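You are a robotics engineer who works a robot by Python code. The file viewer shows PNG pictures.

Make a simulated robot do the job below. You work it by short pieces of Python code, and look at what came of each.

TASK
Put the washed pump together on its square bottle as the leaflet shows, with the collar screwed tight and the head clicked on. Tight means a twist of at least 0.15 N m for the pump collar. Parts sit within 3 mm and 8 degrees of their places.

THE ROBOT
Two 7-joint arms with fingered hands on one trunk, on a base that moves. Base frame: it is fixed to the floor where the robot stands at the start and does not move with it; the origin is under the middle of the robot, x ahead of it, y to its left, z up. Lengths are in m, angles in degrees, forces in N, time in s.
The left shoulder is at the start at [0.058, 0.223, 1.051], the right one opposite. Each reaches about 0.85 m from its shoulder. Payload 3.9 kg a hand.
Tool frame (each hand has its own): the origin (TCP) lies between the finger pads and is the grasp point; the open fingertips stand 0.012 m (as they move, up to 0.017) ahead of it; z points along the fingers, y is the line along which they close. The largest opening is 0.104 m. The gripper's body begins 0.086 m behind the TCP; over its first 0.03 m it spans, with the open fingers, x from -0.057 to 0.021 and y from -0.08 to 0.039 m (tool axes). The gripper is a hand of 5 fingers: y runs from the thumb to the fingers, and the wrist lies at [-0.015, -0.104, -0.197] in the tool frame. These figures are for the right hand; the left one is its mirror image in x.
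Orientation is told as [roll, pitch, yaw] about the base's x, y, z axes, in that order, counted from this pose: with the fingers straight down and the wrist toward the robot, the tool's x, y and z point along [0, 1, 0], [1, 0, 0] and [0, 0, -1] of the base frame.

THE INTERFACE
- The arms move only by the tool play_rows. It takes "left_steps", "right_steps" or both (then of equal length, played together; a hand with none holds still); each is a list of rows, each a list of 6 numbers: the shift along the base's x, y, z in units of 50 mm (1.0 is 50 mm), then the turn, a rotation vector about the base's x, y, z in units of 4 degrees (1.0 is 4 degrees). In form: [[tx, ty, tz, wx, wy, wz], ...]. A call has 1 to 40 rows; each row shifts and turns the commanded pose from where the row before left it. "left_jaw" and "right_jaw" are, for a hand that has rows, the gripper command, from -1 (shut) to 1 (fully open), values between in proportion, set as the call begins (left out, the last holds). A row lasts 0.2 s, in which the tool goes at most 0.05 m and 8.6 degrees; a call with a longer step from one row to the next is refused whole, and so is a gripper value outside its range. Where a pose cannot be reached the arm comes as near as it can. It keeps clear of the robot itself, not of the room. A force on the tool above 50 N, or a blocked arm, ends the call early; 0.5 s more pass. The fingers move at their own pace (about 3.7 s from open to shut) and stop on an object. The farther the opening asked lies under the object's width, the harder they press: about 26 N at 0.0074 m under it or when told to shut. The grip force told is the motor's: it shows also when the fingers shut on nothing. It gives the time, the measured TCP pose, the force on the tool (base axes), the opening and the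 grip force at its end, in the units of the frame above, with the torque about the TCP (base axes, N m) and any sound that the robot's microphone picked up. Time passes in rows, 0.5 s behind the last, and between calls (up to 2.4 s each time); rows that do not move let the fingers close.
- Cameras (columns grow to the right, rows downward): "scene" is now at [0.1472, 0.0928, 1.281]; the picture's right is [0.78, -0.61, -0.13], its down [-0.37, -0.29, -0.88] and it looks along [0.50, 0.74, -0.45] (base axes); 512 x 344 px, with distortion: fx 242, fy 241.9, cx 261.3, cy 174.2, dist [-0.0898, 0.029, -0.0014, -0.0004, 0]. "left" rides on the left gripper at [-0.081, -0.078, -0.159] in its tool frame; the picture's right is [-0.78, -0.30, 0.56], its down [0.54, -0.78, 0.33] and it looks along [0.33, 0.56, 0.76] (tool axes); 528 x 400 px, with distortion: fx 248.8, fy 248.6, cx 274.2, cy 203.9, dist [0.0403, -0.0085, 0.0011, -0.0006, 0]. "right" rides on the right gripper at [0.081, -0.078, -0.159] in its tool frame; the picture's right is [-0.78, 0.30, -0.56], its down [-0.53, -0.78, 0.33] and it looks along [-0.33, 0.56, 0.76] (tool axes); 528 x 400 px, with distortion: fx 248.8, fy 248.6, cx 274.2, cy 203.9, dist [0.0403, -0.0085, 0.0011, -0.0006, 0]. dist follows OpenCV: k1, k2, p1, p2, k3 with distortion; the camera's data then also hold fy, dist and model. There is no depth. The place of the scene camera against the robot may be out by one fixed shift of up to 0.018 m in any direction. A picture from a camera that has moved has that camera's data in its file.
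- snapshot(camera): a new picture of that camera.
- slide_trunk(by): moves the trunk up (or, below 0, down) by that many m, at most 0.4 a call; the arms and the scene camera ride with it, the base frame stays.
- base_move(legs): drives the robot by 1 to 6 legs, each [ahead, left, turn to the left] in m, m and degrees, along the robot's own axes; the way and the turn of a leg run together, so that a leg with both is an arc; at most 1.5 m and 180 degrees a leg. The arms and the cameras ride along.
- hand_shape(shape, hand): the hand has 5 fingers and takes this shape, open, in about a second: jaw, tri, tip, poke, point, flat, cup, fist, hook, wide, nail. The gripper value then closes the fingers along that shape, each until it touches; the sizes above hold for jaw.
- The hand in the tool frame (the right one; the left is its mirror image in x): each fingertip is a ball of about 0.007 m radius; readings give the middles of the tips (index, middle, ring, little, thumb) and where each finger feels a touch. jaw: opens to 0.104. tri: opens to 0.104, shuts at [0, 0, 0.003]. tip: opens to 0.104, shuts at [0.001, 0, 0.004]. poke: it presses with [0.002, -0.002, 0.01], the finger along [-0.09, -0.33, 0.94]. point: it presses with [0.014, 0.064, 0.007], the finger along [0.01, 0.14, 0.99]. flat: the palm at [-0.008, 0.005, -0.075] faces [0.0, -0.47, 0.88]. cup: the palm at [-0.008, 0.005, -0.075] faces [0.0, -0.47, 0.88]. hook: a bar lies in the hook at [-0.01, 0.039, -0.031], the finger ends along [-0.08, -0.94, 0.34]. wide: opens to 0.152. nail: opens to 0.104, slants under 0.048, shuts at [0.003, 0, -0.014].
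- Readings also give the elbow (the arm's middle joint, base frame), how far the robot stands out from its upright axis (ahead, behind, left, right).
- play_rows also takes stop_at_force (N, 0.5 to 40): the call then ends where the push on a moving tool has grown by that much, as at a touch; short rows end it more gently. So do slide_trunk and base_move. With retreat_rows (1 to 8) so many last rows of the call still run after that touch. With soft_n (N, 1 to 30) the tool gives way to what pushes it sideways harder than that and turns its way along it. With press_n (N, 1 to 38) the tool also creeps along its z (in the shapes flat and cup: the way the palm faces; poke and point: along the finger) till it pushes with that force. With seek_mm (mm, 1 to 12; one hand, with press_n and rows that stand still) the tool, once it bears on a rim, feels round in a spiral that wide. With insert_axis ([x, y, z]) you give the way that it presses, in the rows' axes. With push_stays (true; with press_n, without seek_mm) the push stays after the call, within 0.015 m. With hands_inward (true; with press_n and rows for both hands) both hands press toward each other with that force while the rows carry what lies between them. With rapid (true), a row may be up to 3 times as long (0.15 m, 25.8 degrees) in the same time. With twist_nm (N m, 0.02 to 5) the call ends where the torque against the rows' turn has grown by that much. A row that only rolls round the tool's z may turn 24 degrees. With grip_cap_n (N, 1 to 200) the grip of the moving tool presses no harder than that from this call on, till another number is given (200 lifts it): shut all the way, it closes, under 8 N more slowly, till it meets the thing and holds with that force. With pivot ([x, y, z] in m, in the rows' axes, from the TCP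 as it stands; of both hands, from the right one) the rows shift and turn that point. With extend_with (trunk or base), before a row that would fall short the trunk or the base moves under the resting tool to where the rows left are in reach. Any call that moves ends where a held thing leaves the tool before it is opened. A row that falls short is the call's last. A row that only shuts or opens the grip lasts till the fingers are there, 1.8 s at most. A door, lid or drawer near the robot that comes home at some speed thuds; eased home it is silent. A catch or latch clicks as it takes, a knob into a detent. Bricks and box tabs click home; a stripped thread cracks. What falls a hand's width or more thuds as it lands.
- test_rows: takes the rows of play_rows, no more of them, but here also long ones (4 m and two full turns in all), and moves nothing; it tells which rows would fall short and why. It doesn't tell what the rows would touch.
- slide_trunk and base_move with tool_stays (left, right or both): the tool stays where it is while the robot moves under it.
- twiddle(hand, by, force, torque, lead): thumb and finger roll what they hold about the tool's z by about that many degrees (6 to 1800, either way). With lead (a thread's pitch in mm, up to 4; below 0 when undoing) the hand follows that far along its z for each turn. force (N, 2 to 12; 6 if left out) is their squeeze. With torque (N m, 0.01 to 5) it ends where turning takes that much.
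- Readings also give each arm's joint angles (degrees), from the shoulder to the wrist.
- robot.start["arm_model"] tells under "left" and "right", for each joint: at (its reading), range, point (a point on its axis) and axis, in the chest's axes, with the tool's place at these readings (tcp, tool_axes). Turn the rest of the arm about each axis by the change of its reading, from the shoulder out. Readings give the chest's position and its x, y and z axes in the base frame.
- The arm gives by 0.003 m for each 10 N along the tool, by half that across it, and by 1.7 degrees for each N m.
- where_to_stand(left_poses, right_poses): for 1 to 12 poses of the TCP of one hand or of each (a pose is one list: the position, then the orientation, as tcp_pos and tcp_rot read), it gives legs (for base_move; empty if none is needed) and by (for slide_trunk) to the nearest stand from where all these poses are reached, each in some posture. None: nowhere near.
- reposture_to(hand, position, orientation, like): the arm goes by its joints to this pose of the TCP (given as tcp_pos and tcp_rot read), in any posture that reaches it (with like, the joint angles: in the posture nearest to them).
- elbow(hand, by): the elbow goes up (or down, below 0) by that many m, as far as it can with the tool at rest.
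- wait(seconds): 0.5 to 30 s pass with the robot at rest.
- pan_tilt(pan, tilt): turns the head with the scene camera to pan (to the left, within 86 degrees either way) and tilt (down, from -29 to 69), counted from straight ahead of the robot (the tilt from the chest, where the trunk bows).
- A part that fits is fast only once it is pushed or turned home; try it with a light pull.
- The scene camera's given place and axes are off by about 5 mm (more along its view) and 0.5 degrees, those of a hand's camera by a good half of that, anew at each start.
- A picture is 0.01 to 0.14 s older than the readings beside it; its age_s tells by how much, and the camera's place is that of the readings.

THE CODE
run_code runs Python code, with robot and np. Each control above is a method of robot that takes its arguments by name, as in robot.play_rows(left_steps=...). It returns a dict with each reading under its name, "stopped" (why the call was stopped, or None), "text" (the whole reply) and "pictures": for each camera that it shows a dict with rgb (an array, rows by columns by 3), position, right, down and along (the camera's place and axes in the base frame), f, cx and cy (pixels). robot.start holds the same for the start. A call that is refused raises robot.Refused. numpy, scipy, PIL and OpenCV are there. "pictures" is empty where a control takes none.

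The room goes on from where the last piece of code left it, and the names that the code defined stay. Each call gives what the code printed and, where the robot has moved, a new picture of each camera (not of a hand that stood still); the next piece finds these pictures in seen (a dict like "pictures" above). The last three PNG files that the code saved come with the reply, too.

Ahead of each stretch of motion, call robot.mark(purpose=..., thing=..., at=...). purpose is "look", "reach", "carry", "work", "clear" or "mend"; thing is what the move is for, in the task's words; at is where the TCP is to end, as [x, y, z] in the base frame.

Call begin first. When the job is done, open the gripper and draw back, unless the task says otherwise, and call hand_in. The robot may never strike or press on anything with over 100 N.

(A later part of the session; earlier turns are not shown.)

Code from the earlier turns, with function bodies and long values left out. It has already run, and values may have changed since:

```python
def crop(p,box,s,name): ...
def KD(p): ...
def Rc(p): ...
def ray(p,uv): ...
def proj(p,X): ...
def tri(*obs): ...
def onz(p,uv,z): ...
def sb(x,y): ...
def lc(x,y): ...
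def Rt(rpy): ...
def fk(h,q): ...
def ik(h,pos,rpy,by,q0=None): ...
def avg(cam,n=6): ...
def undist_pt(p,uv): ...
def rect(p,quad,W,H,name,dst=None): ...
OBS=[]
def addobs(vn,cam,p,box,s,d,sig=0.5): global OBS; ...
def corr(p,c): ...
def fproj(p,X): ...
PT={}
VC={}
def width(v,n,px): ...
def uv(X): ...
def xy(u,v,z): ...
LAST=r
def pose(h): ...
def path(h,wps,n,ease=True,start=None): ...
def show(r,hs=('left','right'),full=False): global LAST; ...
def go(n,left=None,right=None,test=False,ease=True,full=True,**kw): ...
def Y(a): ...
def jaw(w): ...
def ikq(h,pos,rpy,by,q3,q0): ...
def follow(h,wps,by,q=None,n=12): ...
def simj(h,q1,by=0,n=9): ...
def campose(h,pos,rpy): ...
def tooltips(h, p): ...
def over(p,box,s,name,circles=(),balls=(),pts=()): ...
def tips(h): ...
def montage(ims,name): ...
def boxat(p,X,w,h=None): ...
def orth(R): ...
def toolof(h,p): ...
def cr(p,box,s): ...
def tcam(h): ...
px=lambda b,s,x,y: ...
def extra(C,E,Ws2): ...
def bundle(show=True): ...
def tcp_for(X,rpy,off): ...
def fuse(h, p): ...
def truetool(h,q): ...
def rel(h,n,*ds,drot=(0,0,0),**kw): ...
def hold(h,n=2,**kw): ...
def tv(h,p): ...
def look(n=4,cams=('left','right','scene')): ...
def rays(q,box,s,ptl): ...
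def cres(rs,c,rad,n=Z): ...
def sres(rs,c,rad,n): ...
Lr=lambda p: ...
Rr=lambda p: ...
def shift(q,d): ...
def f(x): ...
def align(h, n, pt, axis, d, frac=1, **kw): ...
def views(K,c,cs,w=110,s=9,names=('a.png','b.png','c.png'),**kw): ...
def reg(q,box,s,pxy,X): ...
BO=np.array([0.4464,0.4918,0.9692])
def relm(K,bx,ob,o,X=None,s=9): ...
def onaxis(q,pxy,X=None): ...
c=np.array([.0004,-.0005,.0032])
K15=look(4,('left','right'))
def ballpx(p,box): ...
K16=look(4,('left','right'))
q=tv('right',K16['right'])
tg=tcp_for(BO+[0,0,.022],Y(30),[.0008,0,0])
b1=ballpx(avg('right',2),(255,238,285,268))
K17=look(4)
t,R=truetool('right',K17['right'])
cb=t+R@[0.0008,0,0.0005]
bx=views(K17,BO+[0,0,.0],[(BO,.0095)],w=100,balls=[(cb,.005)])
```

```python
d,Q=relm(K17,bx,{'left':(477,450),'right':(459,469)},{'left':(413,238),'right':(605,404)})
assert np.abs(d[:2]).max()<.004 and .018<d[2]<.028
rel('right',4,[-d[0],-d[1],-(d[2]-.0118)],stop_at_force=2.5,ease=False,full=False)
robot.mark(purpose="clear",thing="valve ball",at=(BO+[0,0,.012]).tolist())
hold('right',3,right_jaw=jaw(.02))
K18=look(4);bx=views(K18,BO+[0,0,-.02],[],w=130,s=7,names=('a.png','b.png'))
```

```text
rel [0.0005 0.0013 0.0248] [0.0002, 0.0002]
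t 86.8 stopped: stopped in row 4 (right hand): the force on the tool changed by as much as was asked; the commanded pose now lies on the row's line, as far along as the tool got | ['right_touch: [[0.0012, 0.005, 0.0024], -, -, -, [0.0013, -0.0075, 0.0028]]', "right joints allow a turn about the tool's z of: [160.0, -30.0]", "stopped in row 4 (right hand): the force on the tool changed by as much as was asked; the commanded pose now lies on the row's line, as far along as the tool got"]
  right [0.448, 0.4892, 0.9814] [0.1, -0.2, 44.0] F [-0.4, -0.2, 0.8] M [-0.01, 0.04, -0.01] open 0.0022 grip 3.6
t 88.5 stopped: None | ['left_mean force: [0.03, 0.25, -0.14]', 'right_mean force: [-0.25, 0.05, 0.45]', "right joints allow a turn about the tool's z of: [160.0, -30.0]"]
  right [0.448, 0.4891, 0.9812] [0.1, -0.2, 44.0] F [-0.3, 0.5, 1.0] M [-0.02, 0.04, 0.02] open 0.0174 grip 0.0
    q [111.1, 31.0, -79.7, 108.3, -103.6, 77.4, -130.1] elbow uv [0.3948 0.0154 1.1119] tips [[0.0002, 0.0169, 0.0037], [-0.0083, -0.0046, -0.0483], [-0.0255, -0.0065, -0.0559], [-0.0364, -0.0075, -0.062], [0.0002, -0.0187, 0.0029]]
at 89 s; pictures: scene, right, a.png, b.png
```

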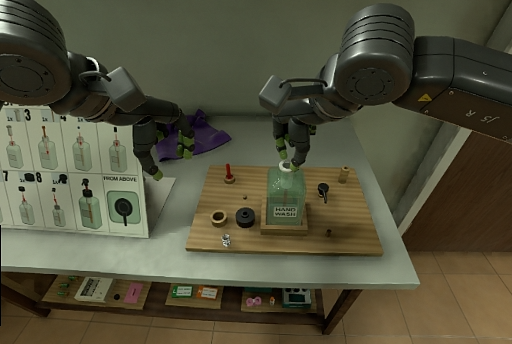

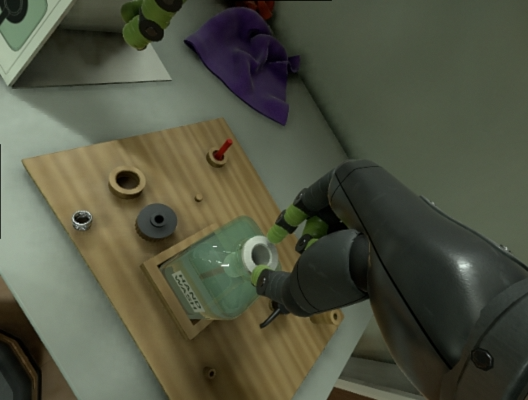

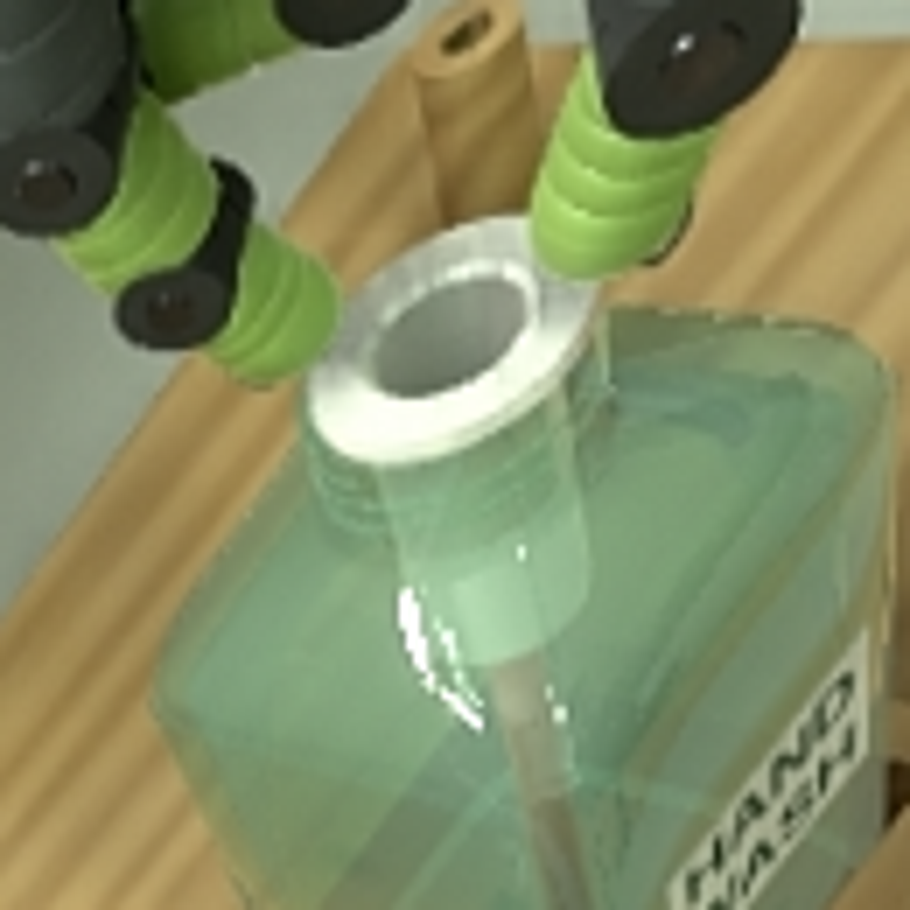

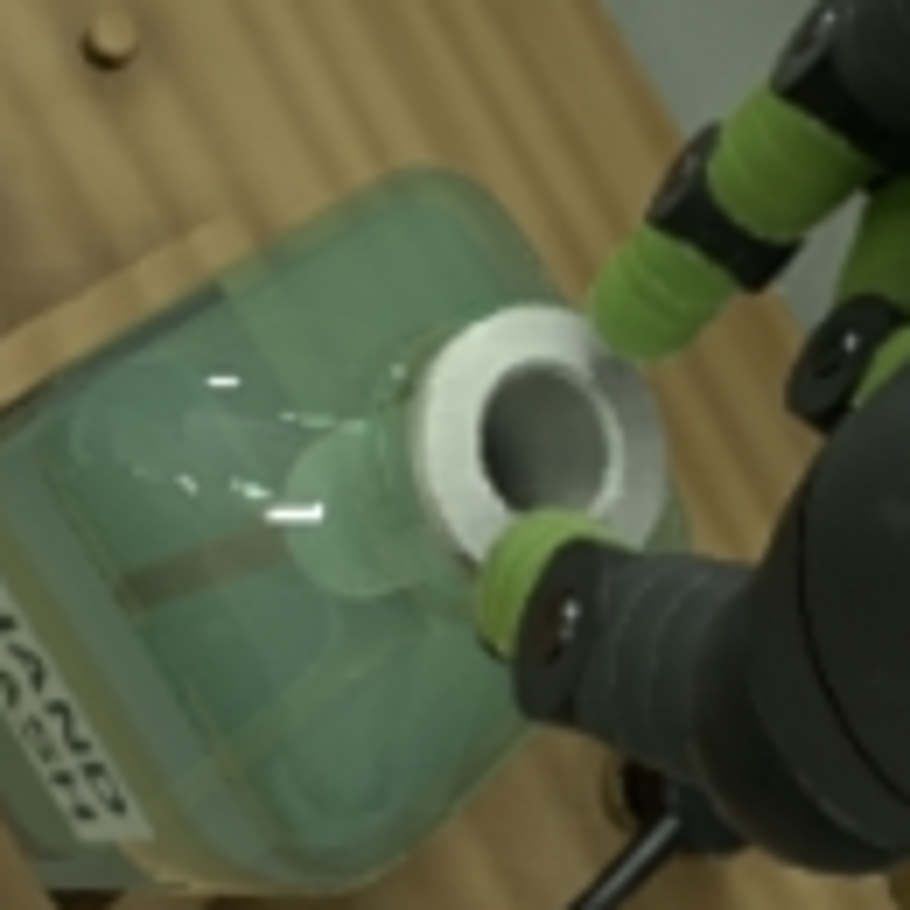

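```python
Sp=PT['spring']
robot.mark(purpose="reach",thing="spring",at=(Sp-[0,0,.004]).tolist())
show(robot.hand_shape(shape='tip',hand='left'),['left'])
p,e=pose('right');b=uv(BO)
go(14,right=[(p+[.005,-.005,.015],Y(27)),(xy(b[0]+.080,b[1]-.083,.985),Y(0))],left=[(Sp+[0.002,.015,.09],Y(-25)),(Sp+[0,0,.026],Y(-25))],left_jaw=jaw(.03))
show(robot.wait(seconds=.5),[])
K19=look(8)
montage([over(K19['right'],boxat(K19['right'],BO,90),8,None),cr(K19['right'],boxat(K19['right'],BO,60),12)],'a.png')
over(K19['left'],boxat(K19['left'],Sp,100),9,'b.png',circles=[(Sp,.0078),(Sp-[0,0,.0255],.0078)],balls=[(t,.007) for t in tips('left')]);print(boxat(K19['left'],Sp,100))
over(K19['scene'],boxat(K19['scene'],Sp,70),10,'c.png',circles=[(Sp,.0078),(Sp-[0,0,.0255],.0078)]);
```

```text
t 89.4 stopped: None | []
  left [0.3659, 0.6712, 0.9996] [-0.1, 0.3, -10.9] F [0.0, 0.5, -0.6] M [0.01, -0.02, -0.02] open 0.102 grip 0.1
t 92.7 stopped: None | ["left joints allow a turn about the tool's z of: [220.0, -110.0]", "right joints allow a turn about the tool's z of: [110.0, -40.0]"]
  left [0.35, 0.5845, 0.8663] [0.1, -0.1, -11.4] F [0.2, -0.2, 0.1] M [0.01, -0.03, 0.02] open 0.0301 grip 0.0
    q [99.9, 47.6, -87.1, 133.1, 59.2, -74.4, 64.2] elbow uv [0.3445 0.8427 1.0524] tips [[0.0006, 0.0215, 0.0034], [0.0085, -0.0038, -0.0471], [0.0246, -0.0074, -0.0547], [0.0359, -0.0077, -0.0615], [0.0002, -0.0227, 0.0035]]
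  right [0.5446, 0.431, 0.9844] [0.1, 0.2, 13.5] F [0.0, 0.6, 0.6] M [0.03, -0.01, -0.01] open 0.0173 grip 0.2
    q [112.9, 32.0, -84.0, 96.8, -110.7, 85.8, -115.1] elbow uv [0.3896 0.011  1.1186] tips [[0.0002, 0.0169, 0.0037], [-0.0083, -0.0046, -0.0483], [-0.0255, -0.0065, -0.0559], [-0.0364, -0.0075, -0.062], [0.0002, -0.0187, 0.0029]]
t 93.2 stopped: None | ['left_mean force: [-0.16, -0.07, -0.37]', 'right_mean force: [0.12, -0.22, 0.41]']
(242, 204, 342, 304)
at 93 s; pictures: scene, right, left, a.png, b.png, c.png
```

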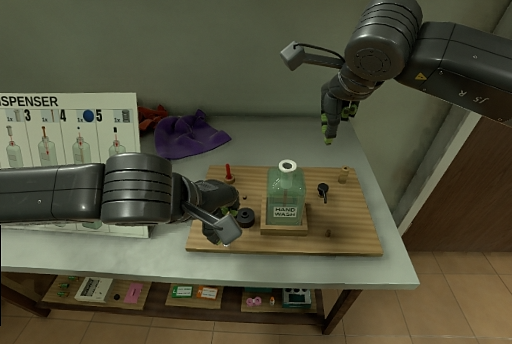

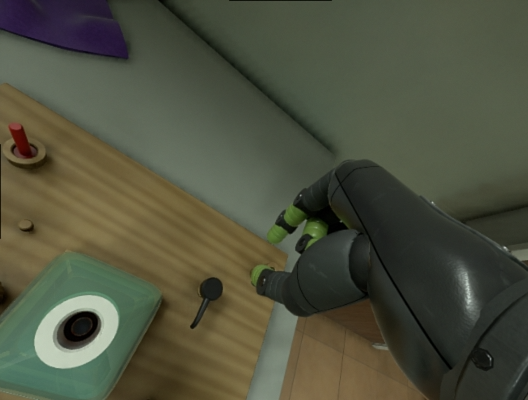

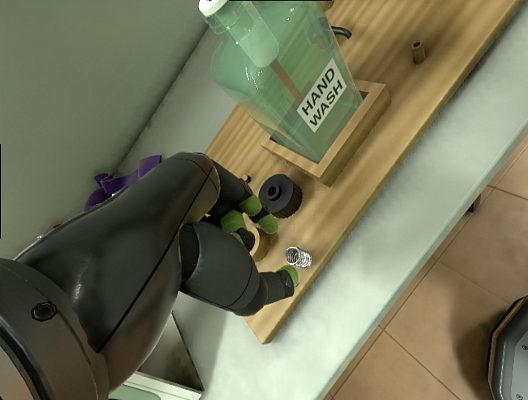

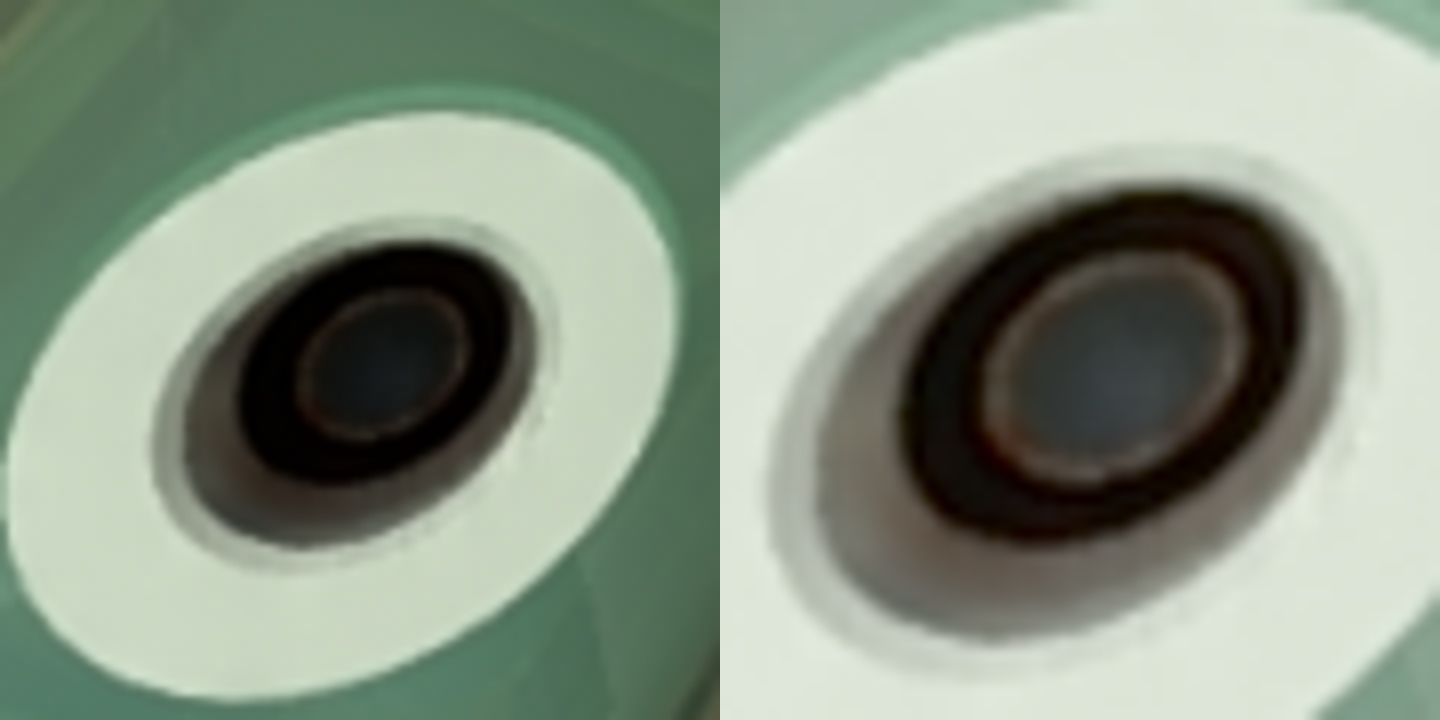

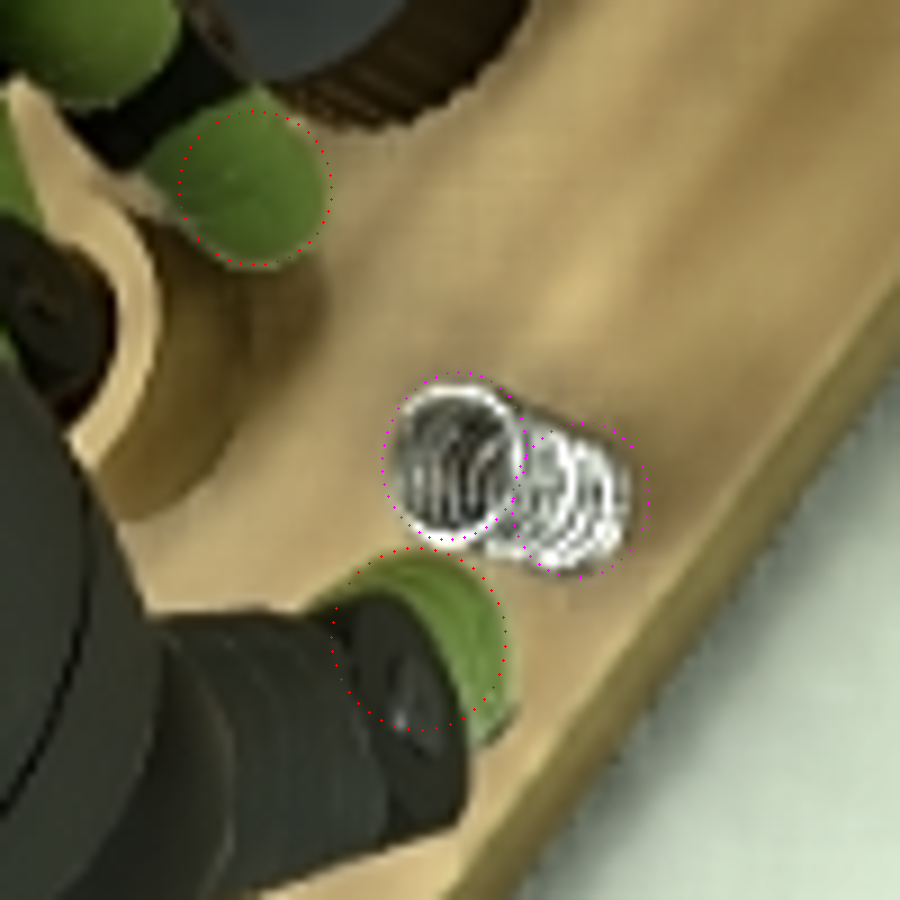

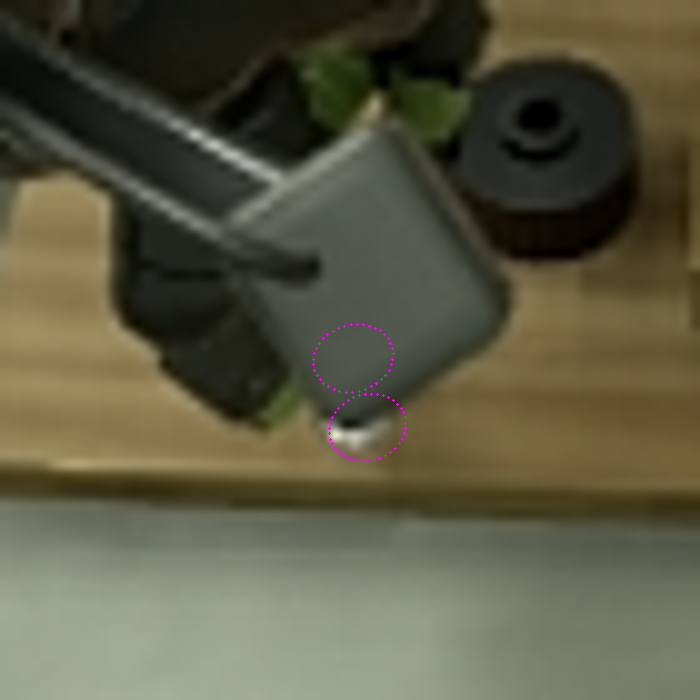

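```python
def tiles(q,names,name,w=30,s=10):
    bs={n:boxat(q,PT[n],w) for n in names};montage([over(q,bs[n],s,None,pts=[PT[n]]) for n in names],name);return bs
bs19=tiles(K19['left'],['collar','nfl','nfr','bfl','spring'],'a.png')
bs17=tiles(K17['right'],['collar','bfl','bbl','red','spring'],'b.png')
bs17l=tiles(K17['left'],['collar','bfl','redh','red','spring'],'c.png')
```

```text
at 93 s; pictures: a.png, b.png, c.png
```

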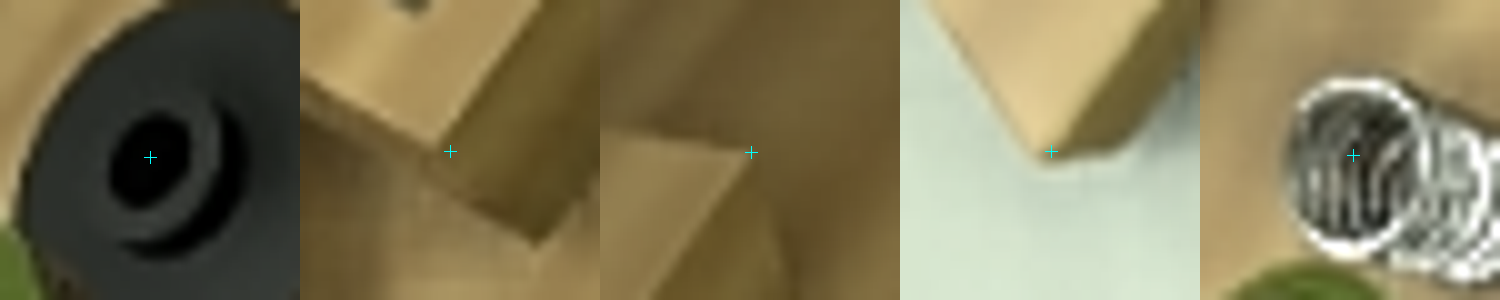

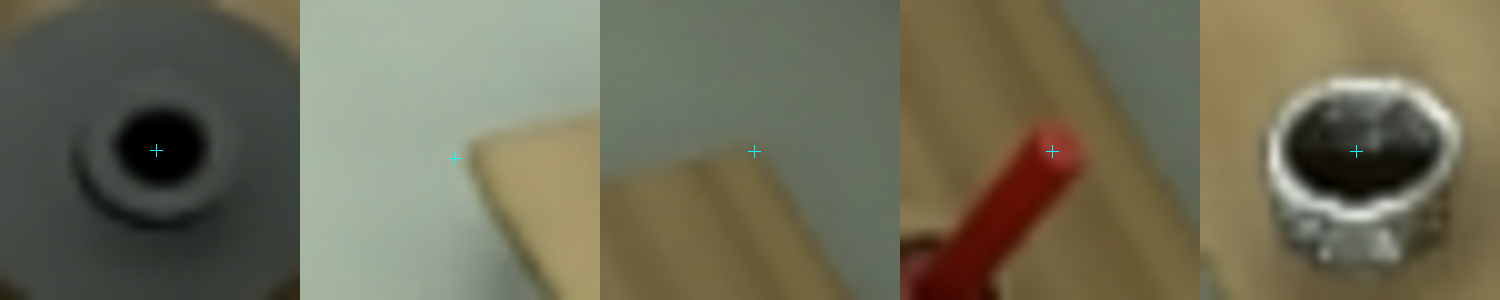

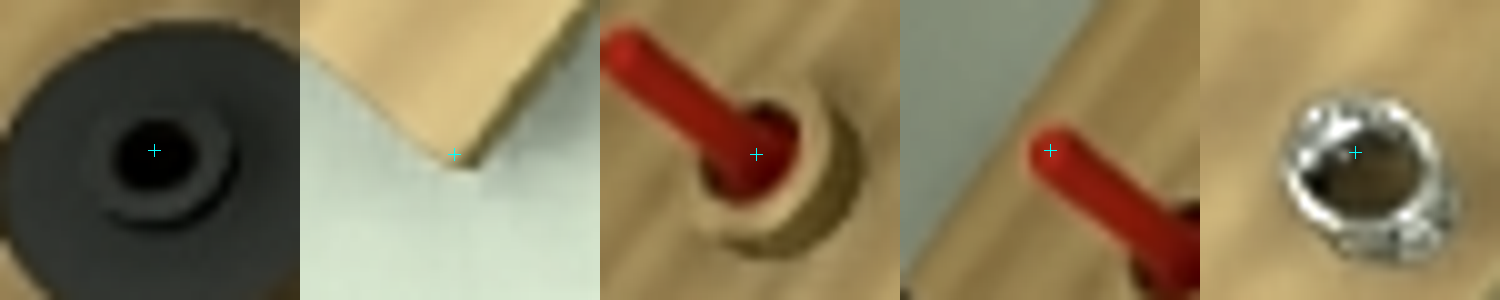

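```python
def addtiles(vn,cam,p,bs,l,w=30,s=10):
    for i,(n,xy_) in enumerate(zip(bs,l)):
        if xy_: addobs(vn,cam,p,bs[n],s,{n:(xy_[0]-i*w*s,xy_[1])},0.35)
addtiles('l19','left',K19['left_raw'],bs19,[(151,160),(437,149),(748,150),(1040,168),(1357,166)])
addtiles('r17','right',K17['right_raw'],bs17,[(161,146),(470,138),(762,140),(1057,144),(1363,146)])
addtiles('l17','left',K17['left_raw'],bs17l,[(156,155),(452,168),(750,153),(1050,148),(1360,162)])
OBS=[o for o in OBS if not(o[0]=='l0' and o[1] in('body','nfr','nfl'))]
bundle(['spring','red','redh','collar','bfl','head','neck'])
t,R=truetool('left',reg(VC['l19'],(242,204),9,(458,465),PT['spring']));st=(PT['spring']-t)@R;print(t,st)
```

```text
scene [ -7.6  12.7 -10.5   3.1  -8.1   1.4] +- [1.9 2.  1.9 3.2 3.1 2.4]
left [ 1.4  1.7  1.7 -4.2  0.2  4.4] +- [0.8 0.8 1.4 2.4 2.3 1.6]
right [-1.5 -1.5  1.8 -1.   4.  -3.8] +- [0.9 0.8 1.4 2.3 2.5 2. ]
bias [-0.0001  0.0002 -0.0001]
bfl [0.3163 0.6647 0.8153] [1.1 0.7 1.5] {'s0': 0.4, 'l0': 1.1, 's1': 0.2, 'r1': 0.6, 's2': 0.4, 'l2': 0.5, 'l3': 0.2, 'l19': 0.3, 'r17': 0.7, 'l17': 0.3}
collar [0.4149 0.5686 0.8418] [1.2 0.5 1.6] {'s0': 0.4, 'l0': 0.6, 's1': 0.1, 'r1': 0.4, 's2': 0.4, 'l2': 0.5, 'l3': 0.4, 's8': 0.3, 'l19': 0.3, 'r17': 0.3, 'l17': 0.1}
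head [0.5369 0.4156 0.8436] [1.4 0.7 1.8] {'s0': 0.7, 'l0': 0.2, 's1': 0.7, 'r1': 0.5, 's2': 0.2, 'r2': 0.5, 's8': 0.3}
neck [0.4453 0.4908 0.9662] [1.1 0.5 1.3] {'s0': 0.8, 'l0': 1.0, 's1': 0.2, 'r1': 0.5, 's2': 0.1, 'l2': 0.6, 'r2': 0.5}
red [0.5254 0.6503 0.8696] [1.4 0.7 1.6] {'s0': 0.2, 'l0': 0.1, 's1': 0.4, 'l1': 0.3, 'r1': 0.2, 's2': 0.2, 'r17': 0.1, 'l17': 0.3}
redh [0.5266 0.6501 0.8257] [1.4 0.8 1.7] {'s1': 0.5, 'l1': 0.4, 'r1': 0.2, 's2': 0.4, 'l2': 0.5, 'r2': 0.1, 'l17': 0.4}
spring [0.3494 0.5869 0.8391] [1.1 0.6 1.6] {'l0': 0.4, 's1': 0.3, 'r1': 0.2, 'l2': 0.1, 'l3': 0.6, 'l19': 0.1, 'r17': 0.3, 'l17': 0.1}
[0.3497 0.5851 0.8661] [ 0.0017 -0.0007  0.027 ]
at 93 s; pictures: none, as the robot has not moved
```

```python
p,e=pose('left');OBSR=xy(.565,.17,1.015)
go(9,left=[(p+R@(st-[-.0003,-.0005,-.0024]),e)],right=[(OBSR,Y(22))],left_jaw=jaw(.025),full=False)
show(robot.wait(seconds=.5),['left'],True)
K20=look(4,('left','right'));q=tv('left',K20['left']);c=np.array([-.0003,-.0005,-.0024])
over(q,boxat(q,c,80),11,'a.png',circles=[(c,.0076),(c+[0,0,.0235],.0076)],balls=[(np.array(x),.007) for x in LAST['left_fingertips']]);print(boxat(q,c,80))
```

```text
t 96.1 stopped: None | ["left joints allow a turn about the tool's z of: [230.0, -110.0]", "right joints allow a turn about the tool's z of: [170.0, -10.0]"]
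  left [0.3504, 0.5886, 0.8366] [0.1, -0.1, -11.4] F [-0.4, 0.6, 0.0] M [0.01, 0.0, 0.01] open 0.0248 grip 0.1
  right [0.5062, 0.3006, 1.0143] [0.1, -0.1, 35.7] F [0.2, 0.1, 0.3] M [0.0, -0.03, 0.01] open 0.0173 grip 0.0
t 96.6 stopped: None | ['left_mean force: [0.13, 0.48, 0.03]', 'right_mean force: [0.04, 0.14, -0.63]']
  left [0.3505, 0.5886, 0.8366] [0.1, -0.1, -11.4] F [-0.5, -0.1, -0.1] M [0.04, 0.0, -0.01] open 0.0248 grip 0.1
    q [95.7, 48.2, -89.3, 132.9, 53.4, -72.3, 64.6] elbow uv [0.3401 0.8434 1.0325] tips [[0.0, 0.0182, 0.0039], [0.0096, -0.0031, -0.0471], [0.0246, -0.0074, -0.0547], [0.0359, -0.0077, -0.0615], [0.0002, -0.0213, 0.0028]]
(235, 207, 315, 287)
at 97 s; pictures: scene, right, left, a.png
```

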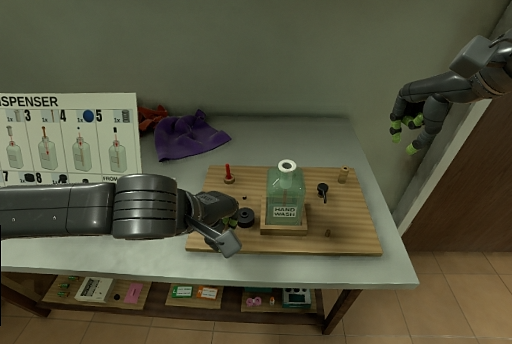

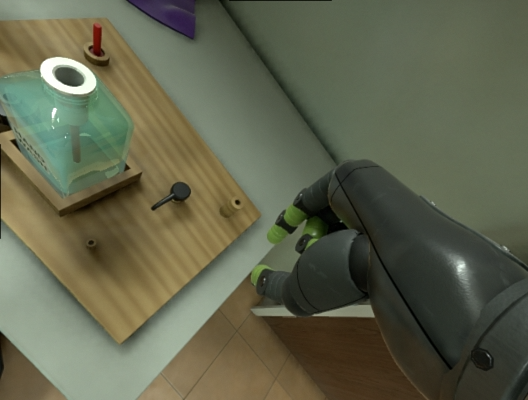

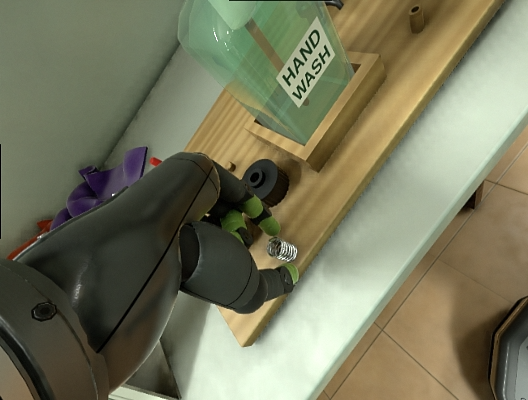

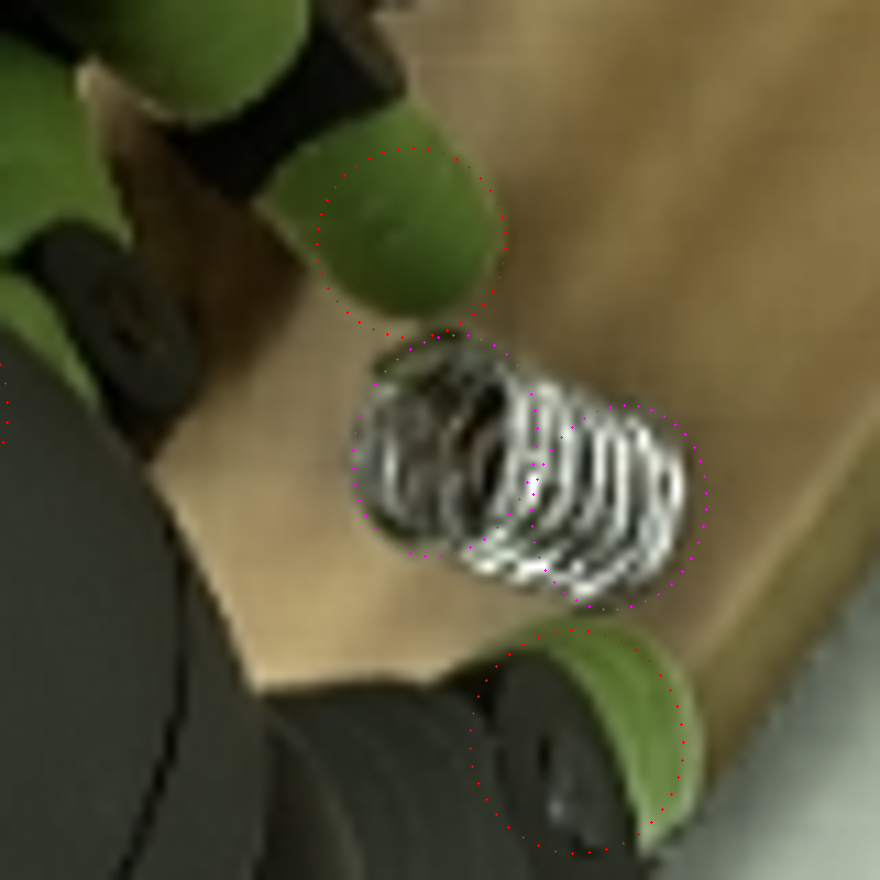

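```python
hold('left',4,left_jaw=-1,grip_cap_n=4)
K21=look(4,('left',));q=tv('left',K21['left'])
over(q,boxat(q,c,80),11,'a.png',circles=[(c,.0076),(c+[0,0,.0235],.0076)]);
```

```text
t 98.2 stopped: None | ['left_mean force: [0.01, -0.31, 0.4]', 'left_touch: [[-0.0006, 0.0099, 0.0041], -, -, -, [0.0001, -0.0064, 0.0029]]', 'right_mean force: [-0.08, 0.31, 0.25]', "left joints allow a turn about the tool's z of: [230.0, -110.0]"]
  left [0.3504, 0.5886, 0.8368] [0.1, -0.1, -11.4] F [-0.3, 0.6, 1.2] M [-0.02, 0.0, -0.03] open 0.0101 grip 4.1
    q [95.7, 48.2, -89.3, 132.9, 53.5, -72.3, 64.6] elbow uv [0.3407 0.8446 1.034 ] tips [[-0.0002, 0.0139, 0.0042], [0.0087, -0.003, -0.0528], [0.0251, -0.0065, -0.0607], [0.0359, -0.0065, -0.0672], [0.0002, -0.0123, 0.0027]]
at 98 s; pictures: scene, left, a.png
```

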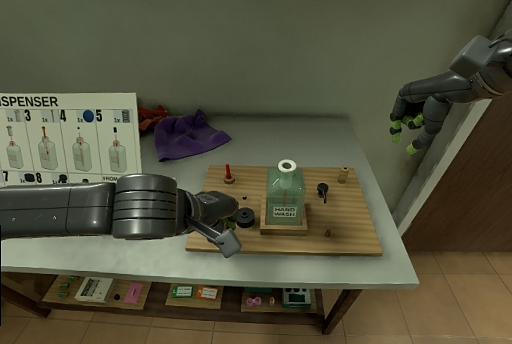

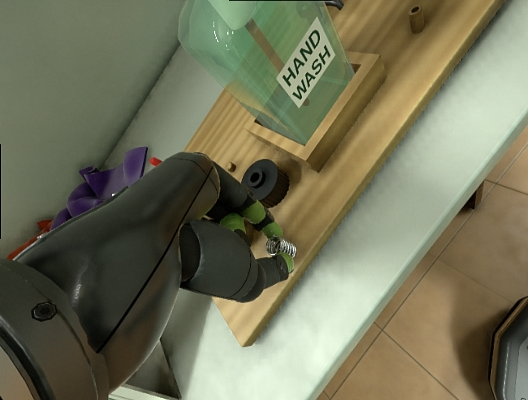

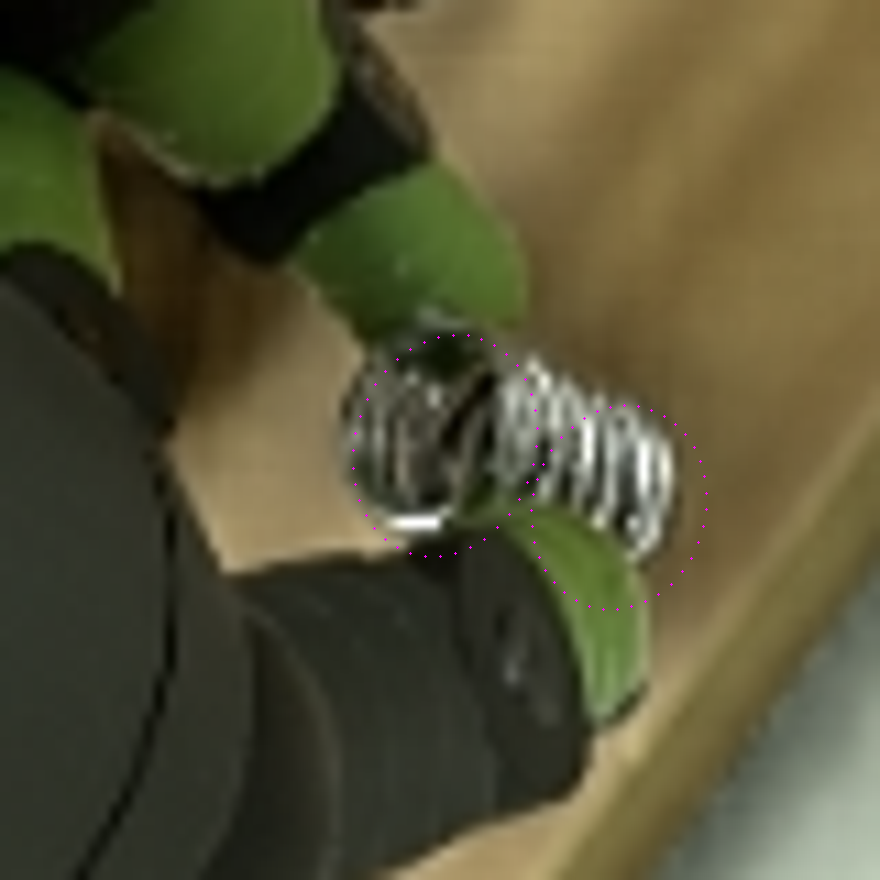

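```python
p,e=pose('left');tg=tcp_for(BO+[0,0,.010],Y(-40),[-.0002,.0015,.021])
robot.mark(purpose="carry",thing="spring",at=(tg-[0,0,.018]).tolist())
go(17,left=[(p+[0,0,.07],Y(-25)),(xy(.485,.475,.985),Y(-29)),(xy(.53,.40,1.008),Y(-37)),(tg,Y(-40))]);show(robot.wait(seconds=.5),[])
K22=look(5);t,R=truetool('left',K22['left']);c=t+R@[-.0002,.0015,-.0026];b=t+R@[-.0002,.0015,.021];print(c-BO,b-BO)
bx=views(K22,BO+[0,0,.012],[(BO,.0095),(c,.0076),(b,.0076)],w=110);print(bx)
```

```text
t 102.7 stopped: None | ['left_touch: [[-0.0008, 0.0095, 0.004], -, -, -, [0.0003, -0.007, 0.0043]]', "left joints allow a turn about the tool's z of: [120.0, -140.0]"]
  left [0.4437, 0.4931, 1.0011] [0.2, 0.1, -26.2] F [0.1, -0.4, -0.9] M [0.02, -0.01, 0.01] open 0.0095 grip 3.9
    q [112.3, 25.3, -78.5, 102.3, 81.5, -75.2, 40.2] elbow uv [0.4064 0.7355 1.1223] tips [[-0.0002, 0.0139, 0.0042], [0.008, -0.0032, -0.0553], [0.0254, -0.0053, -0.063], [0.0365, -0.0073, -0.0659], [-0.0009, -0.0129, 0.004]]
t 103.2 stopped: None | ['left_mean force: [0.26, 0.23, 0.27]', 'left_touch: [[-0.0014, 0.0094, 0.0032], -, -, -, [0.0002, -0.0073, 0.0034]]', 'right_mean force: [0.17, 0.22, -0.26]']
[-0.0012 -0.0001  0.0349] [-0.0012  0.      0.0113]
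{'left': (233, 194, 343, 304), 'right': (14, 6, 124, 116), 'scene': (249, 122, 325, 198)}
at 103 s; pictures: scene, left, a.png, b.png, c.png
```

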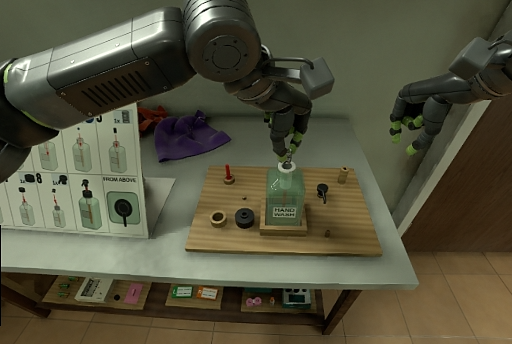

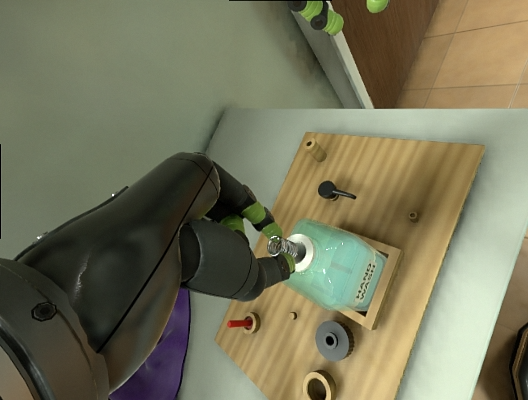

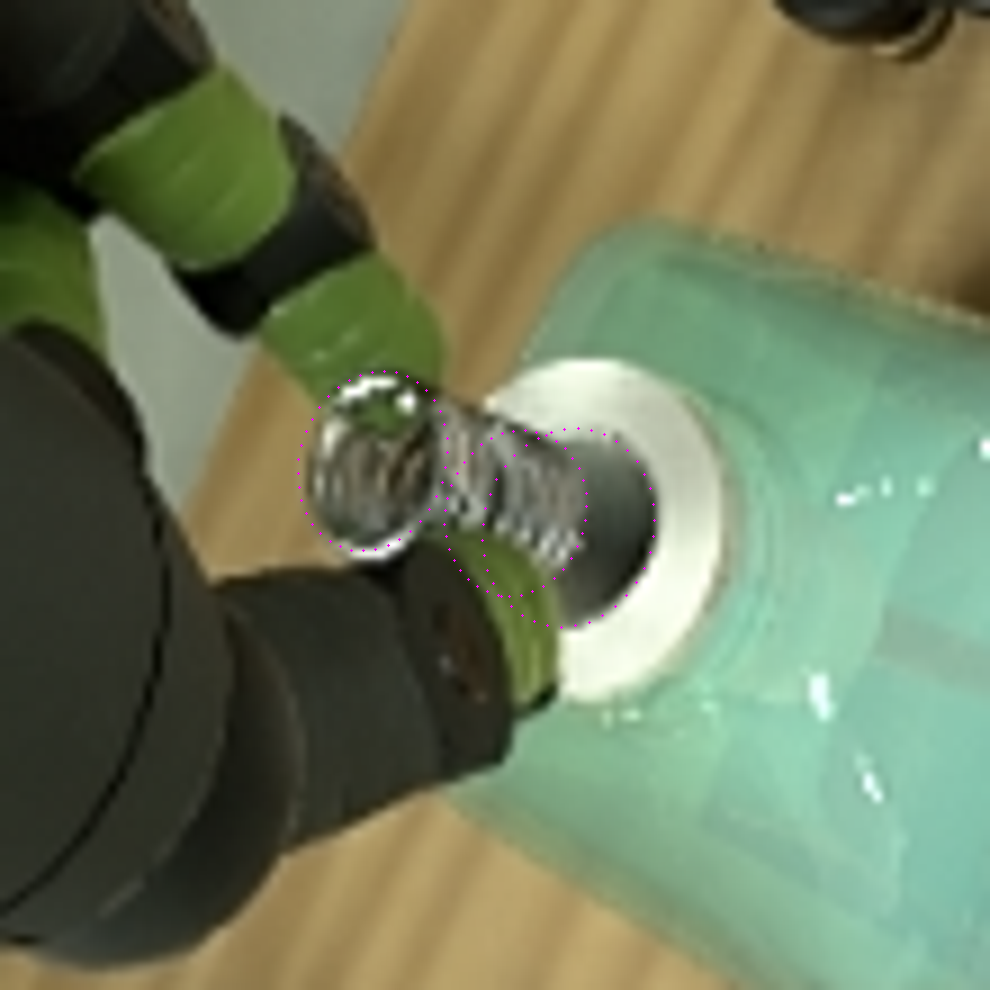

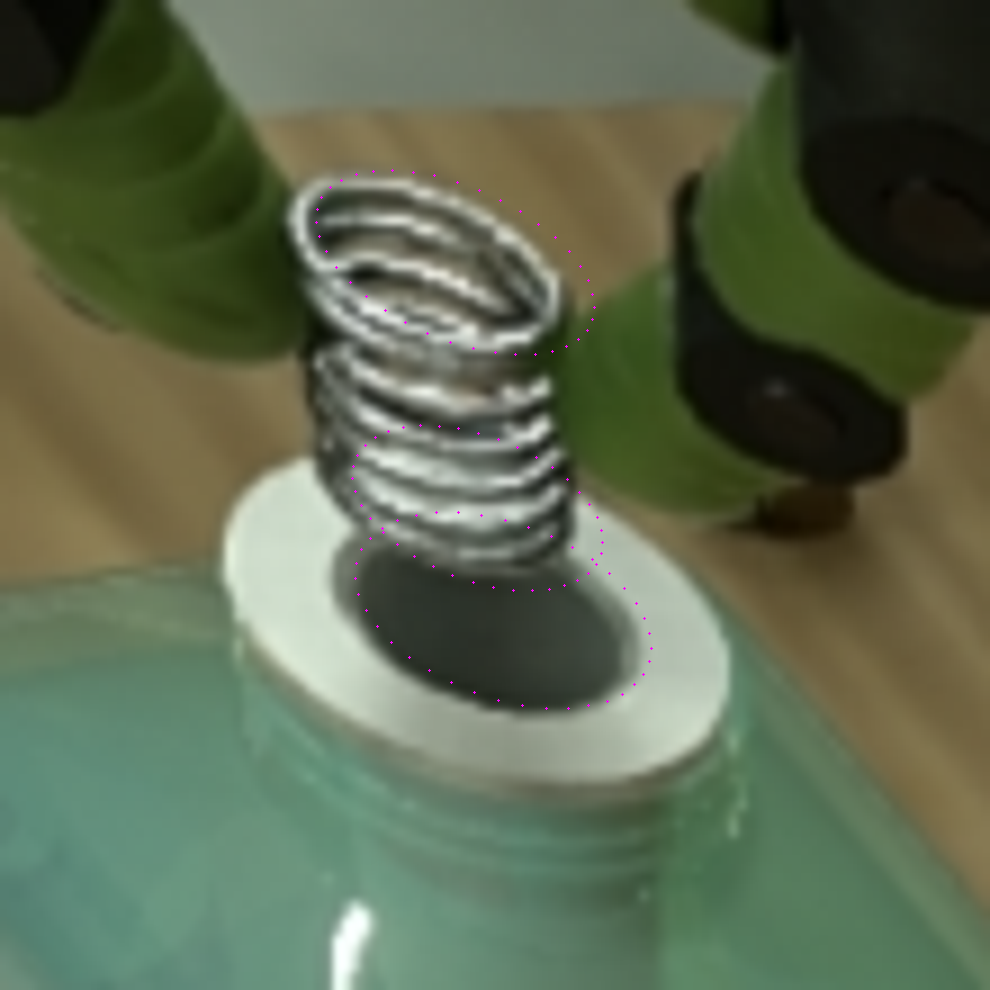

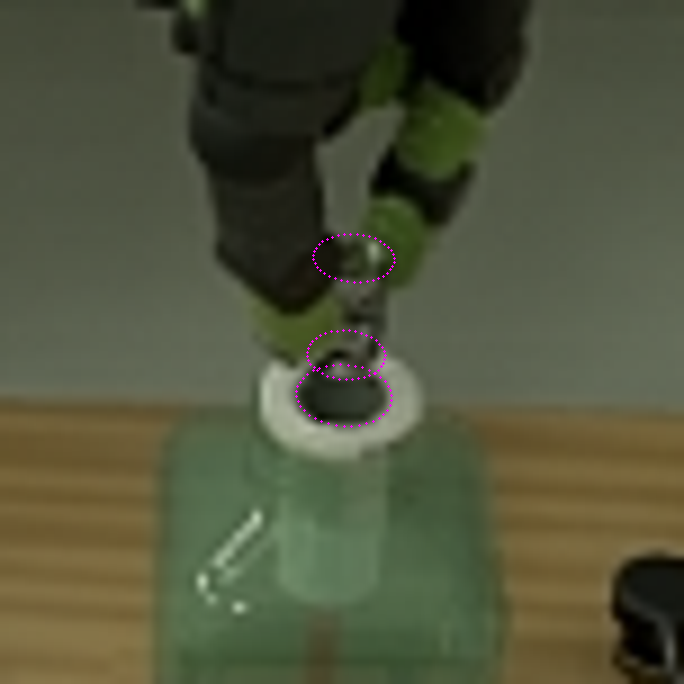

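```python
ob={'left':(570,531),'right':(490,614)}
dt,Q=relm(K22,bx,ob,{'left':(375,467),'right':(428,266)})
db,Q=relm(K22,bx,ob,{'left':(514,508),'right':(450,498)})
d=.35*dt+.65*db
assert np.abs(d[:2]).max()<.004
p,e=pose('left')
rows=[[-d[0]/.1,-d[1]/.1,-.003/.05,0,0,0]]*2+[[0,0,-.0024/.05,0,0,0]]*5
show(robot.play_rows(left_steps=rows,stop_at_force=2),['left'])
K23=look(4);bx=views(K23,BO+[0,0,.012],[(BO,.0095)],w=110,names=('a.png','b.png'))
```

```text
rel [-0.0016 -0.0001  0.035 ] [0.0002, 0.0002]
rel [-0.0021 -0.001   0.0139] [0.0001, 0.0001]
t 105.0 stopped: None | ['left_touch: [[-0.0013, 0.0077, 0.0038], -, -, -, [0.0001, -0.0067, 0.0046]]', "left joints allow a turn about the tool's z of: [120.0, -140.0]"]
  left [0.4463, 0.494, 0.9829] [0.2, 0.1, -26.2] F [0.1, -0.2, -0.7] M [0.0, 0.0, 0.0] open 0.0095 grip 3.5
at 105 s; pictures: scene, left, a.png, b.png
```

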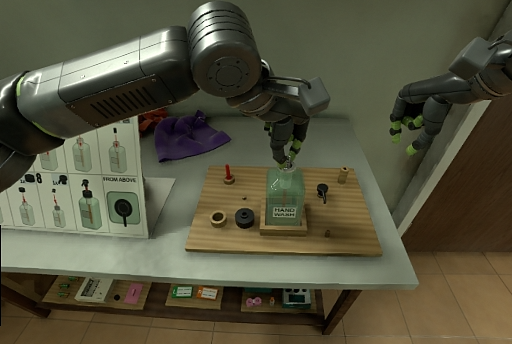

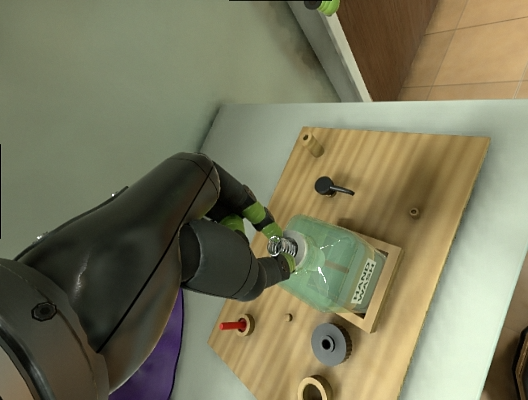

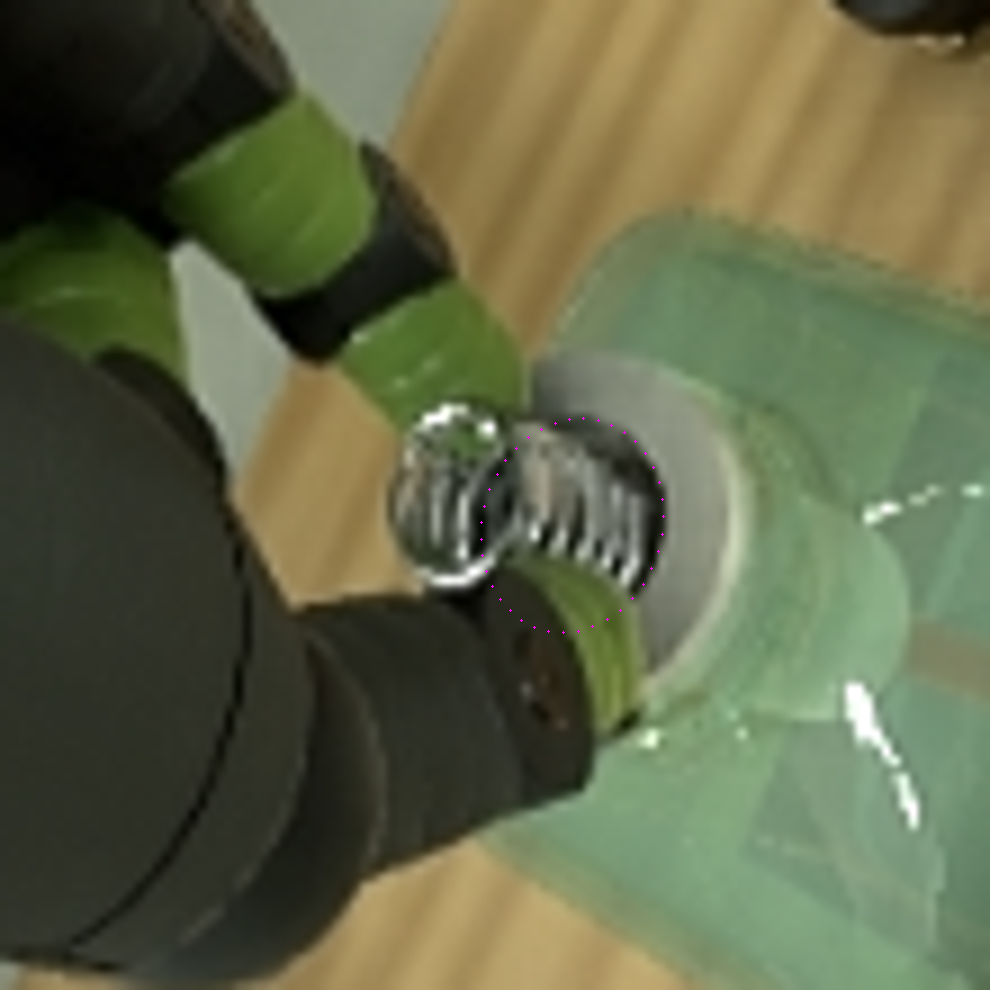

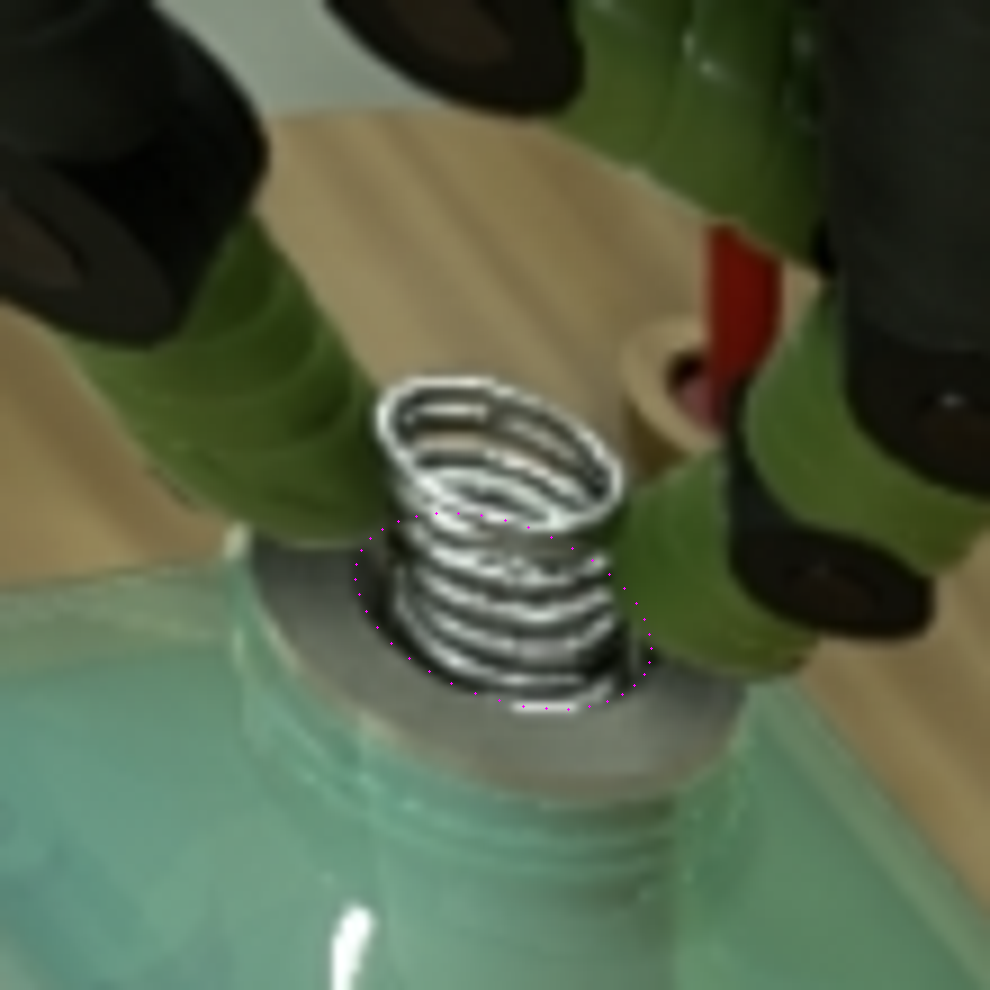

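```python
robot.mark(purpose="clear",thing="spring",at=(BO+[0,0,.012]).tolist())
rel('left',3,[-.0003,-.0003,-.0015],left_jaw=jaw(.024),ease=False,full=False)
K24=look(4);bx=views(K24,BO+[0,0,.0],[],w=100,s=8,names=('a.png','b.png'))
```

```text
t 106.8 stopped: None | ["left joints allow a turn about the tool's z of: [120.0, -140.0]"]
  left [0.4464, 0.4921, 0.983] [0.2, 0.1, -26.2] F [-0.1, 0.0, -0.3] M [0.03, 0.0, 0.01] open 0.0214 grip 0.1
at 107 s; pictures: scene, left, a.png, b.png
```

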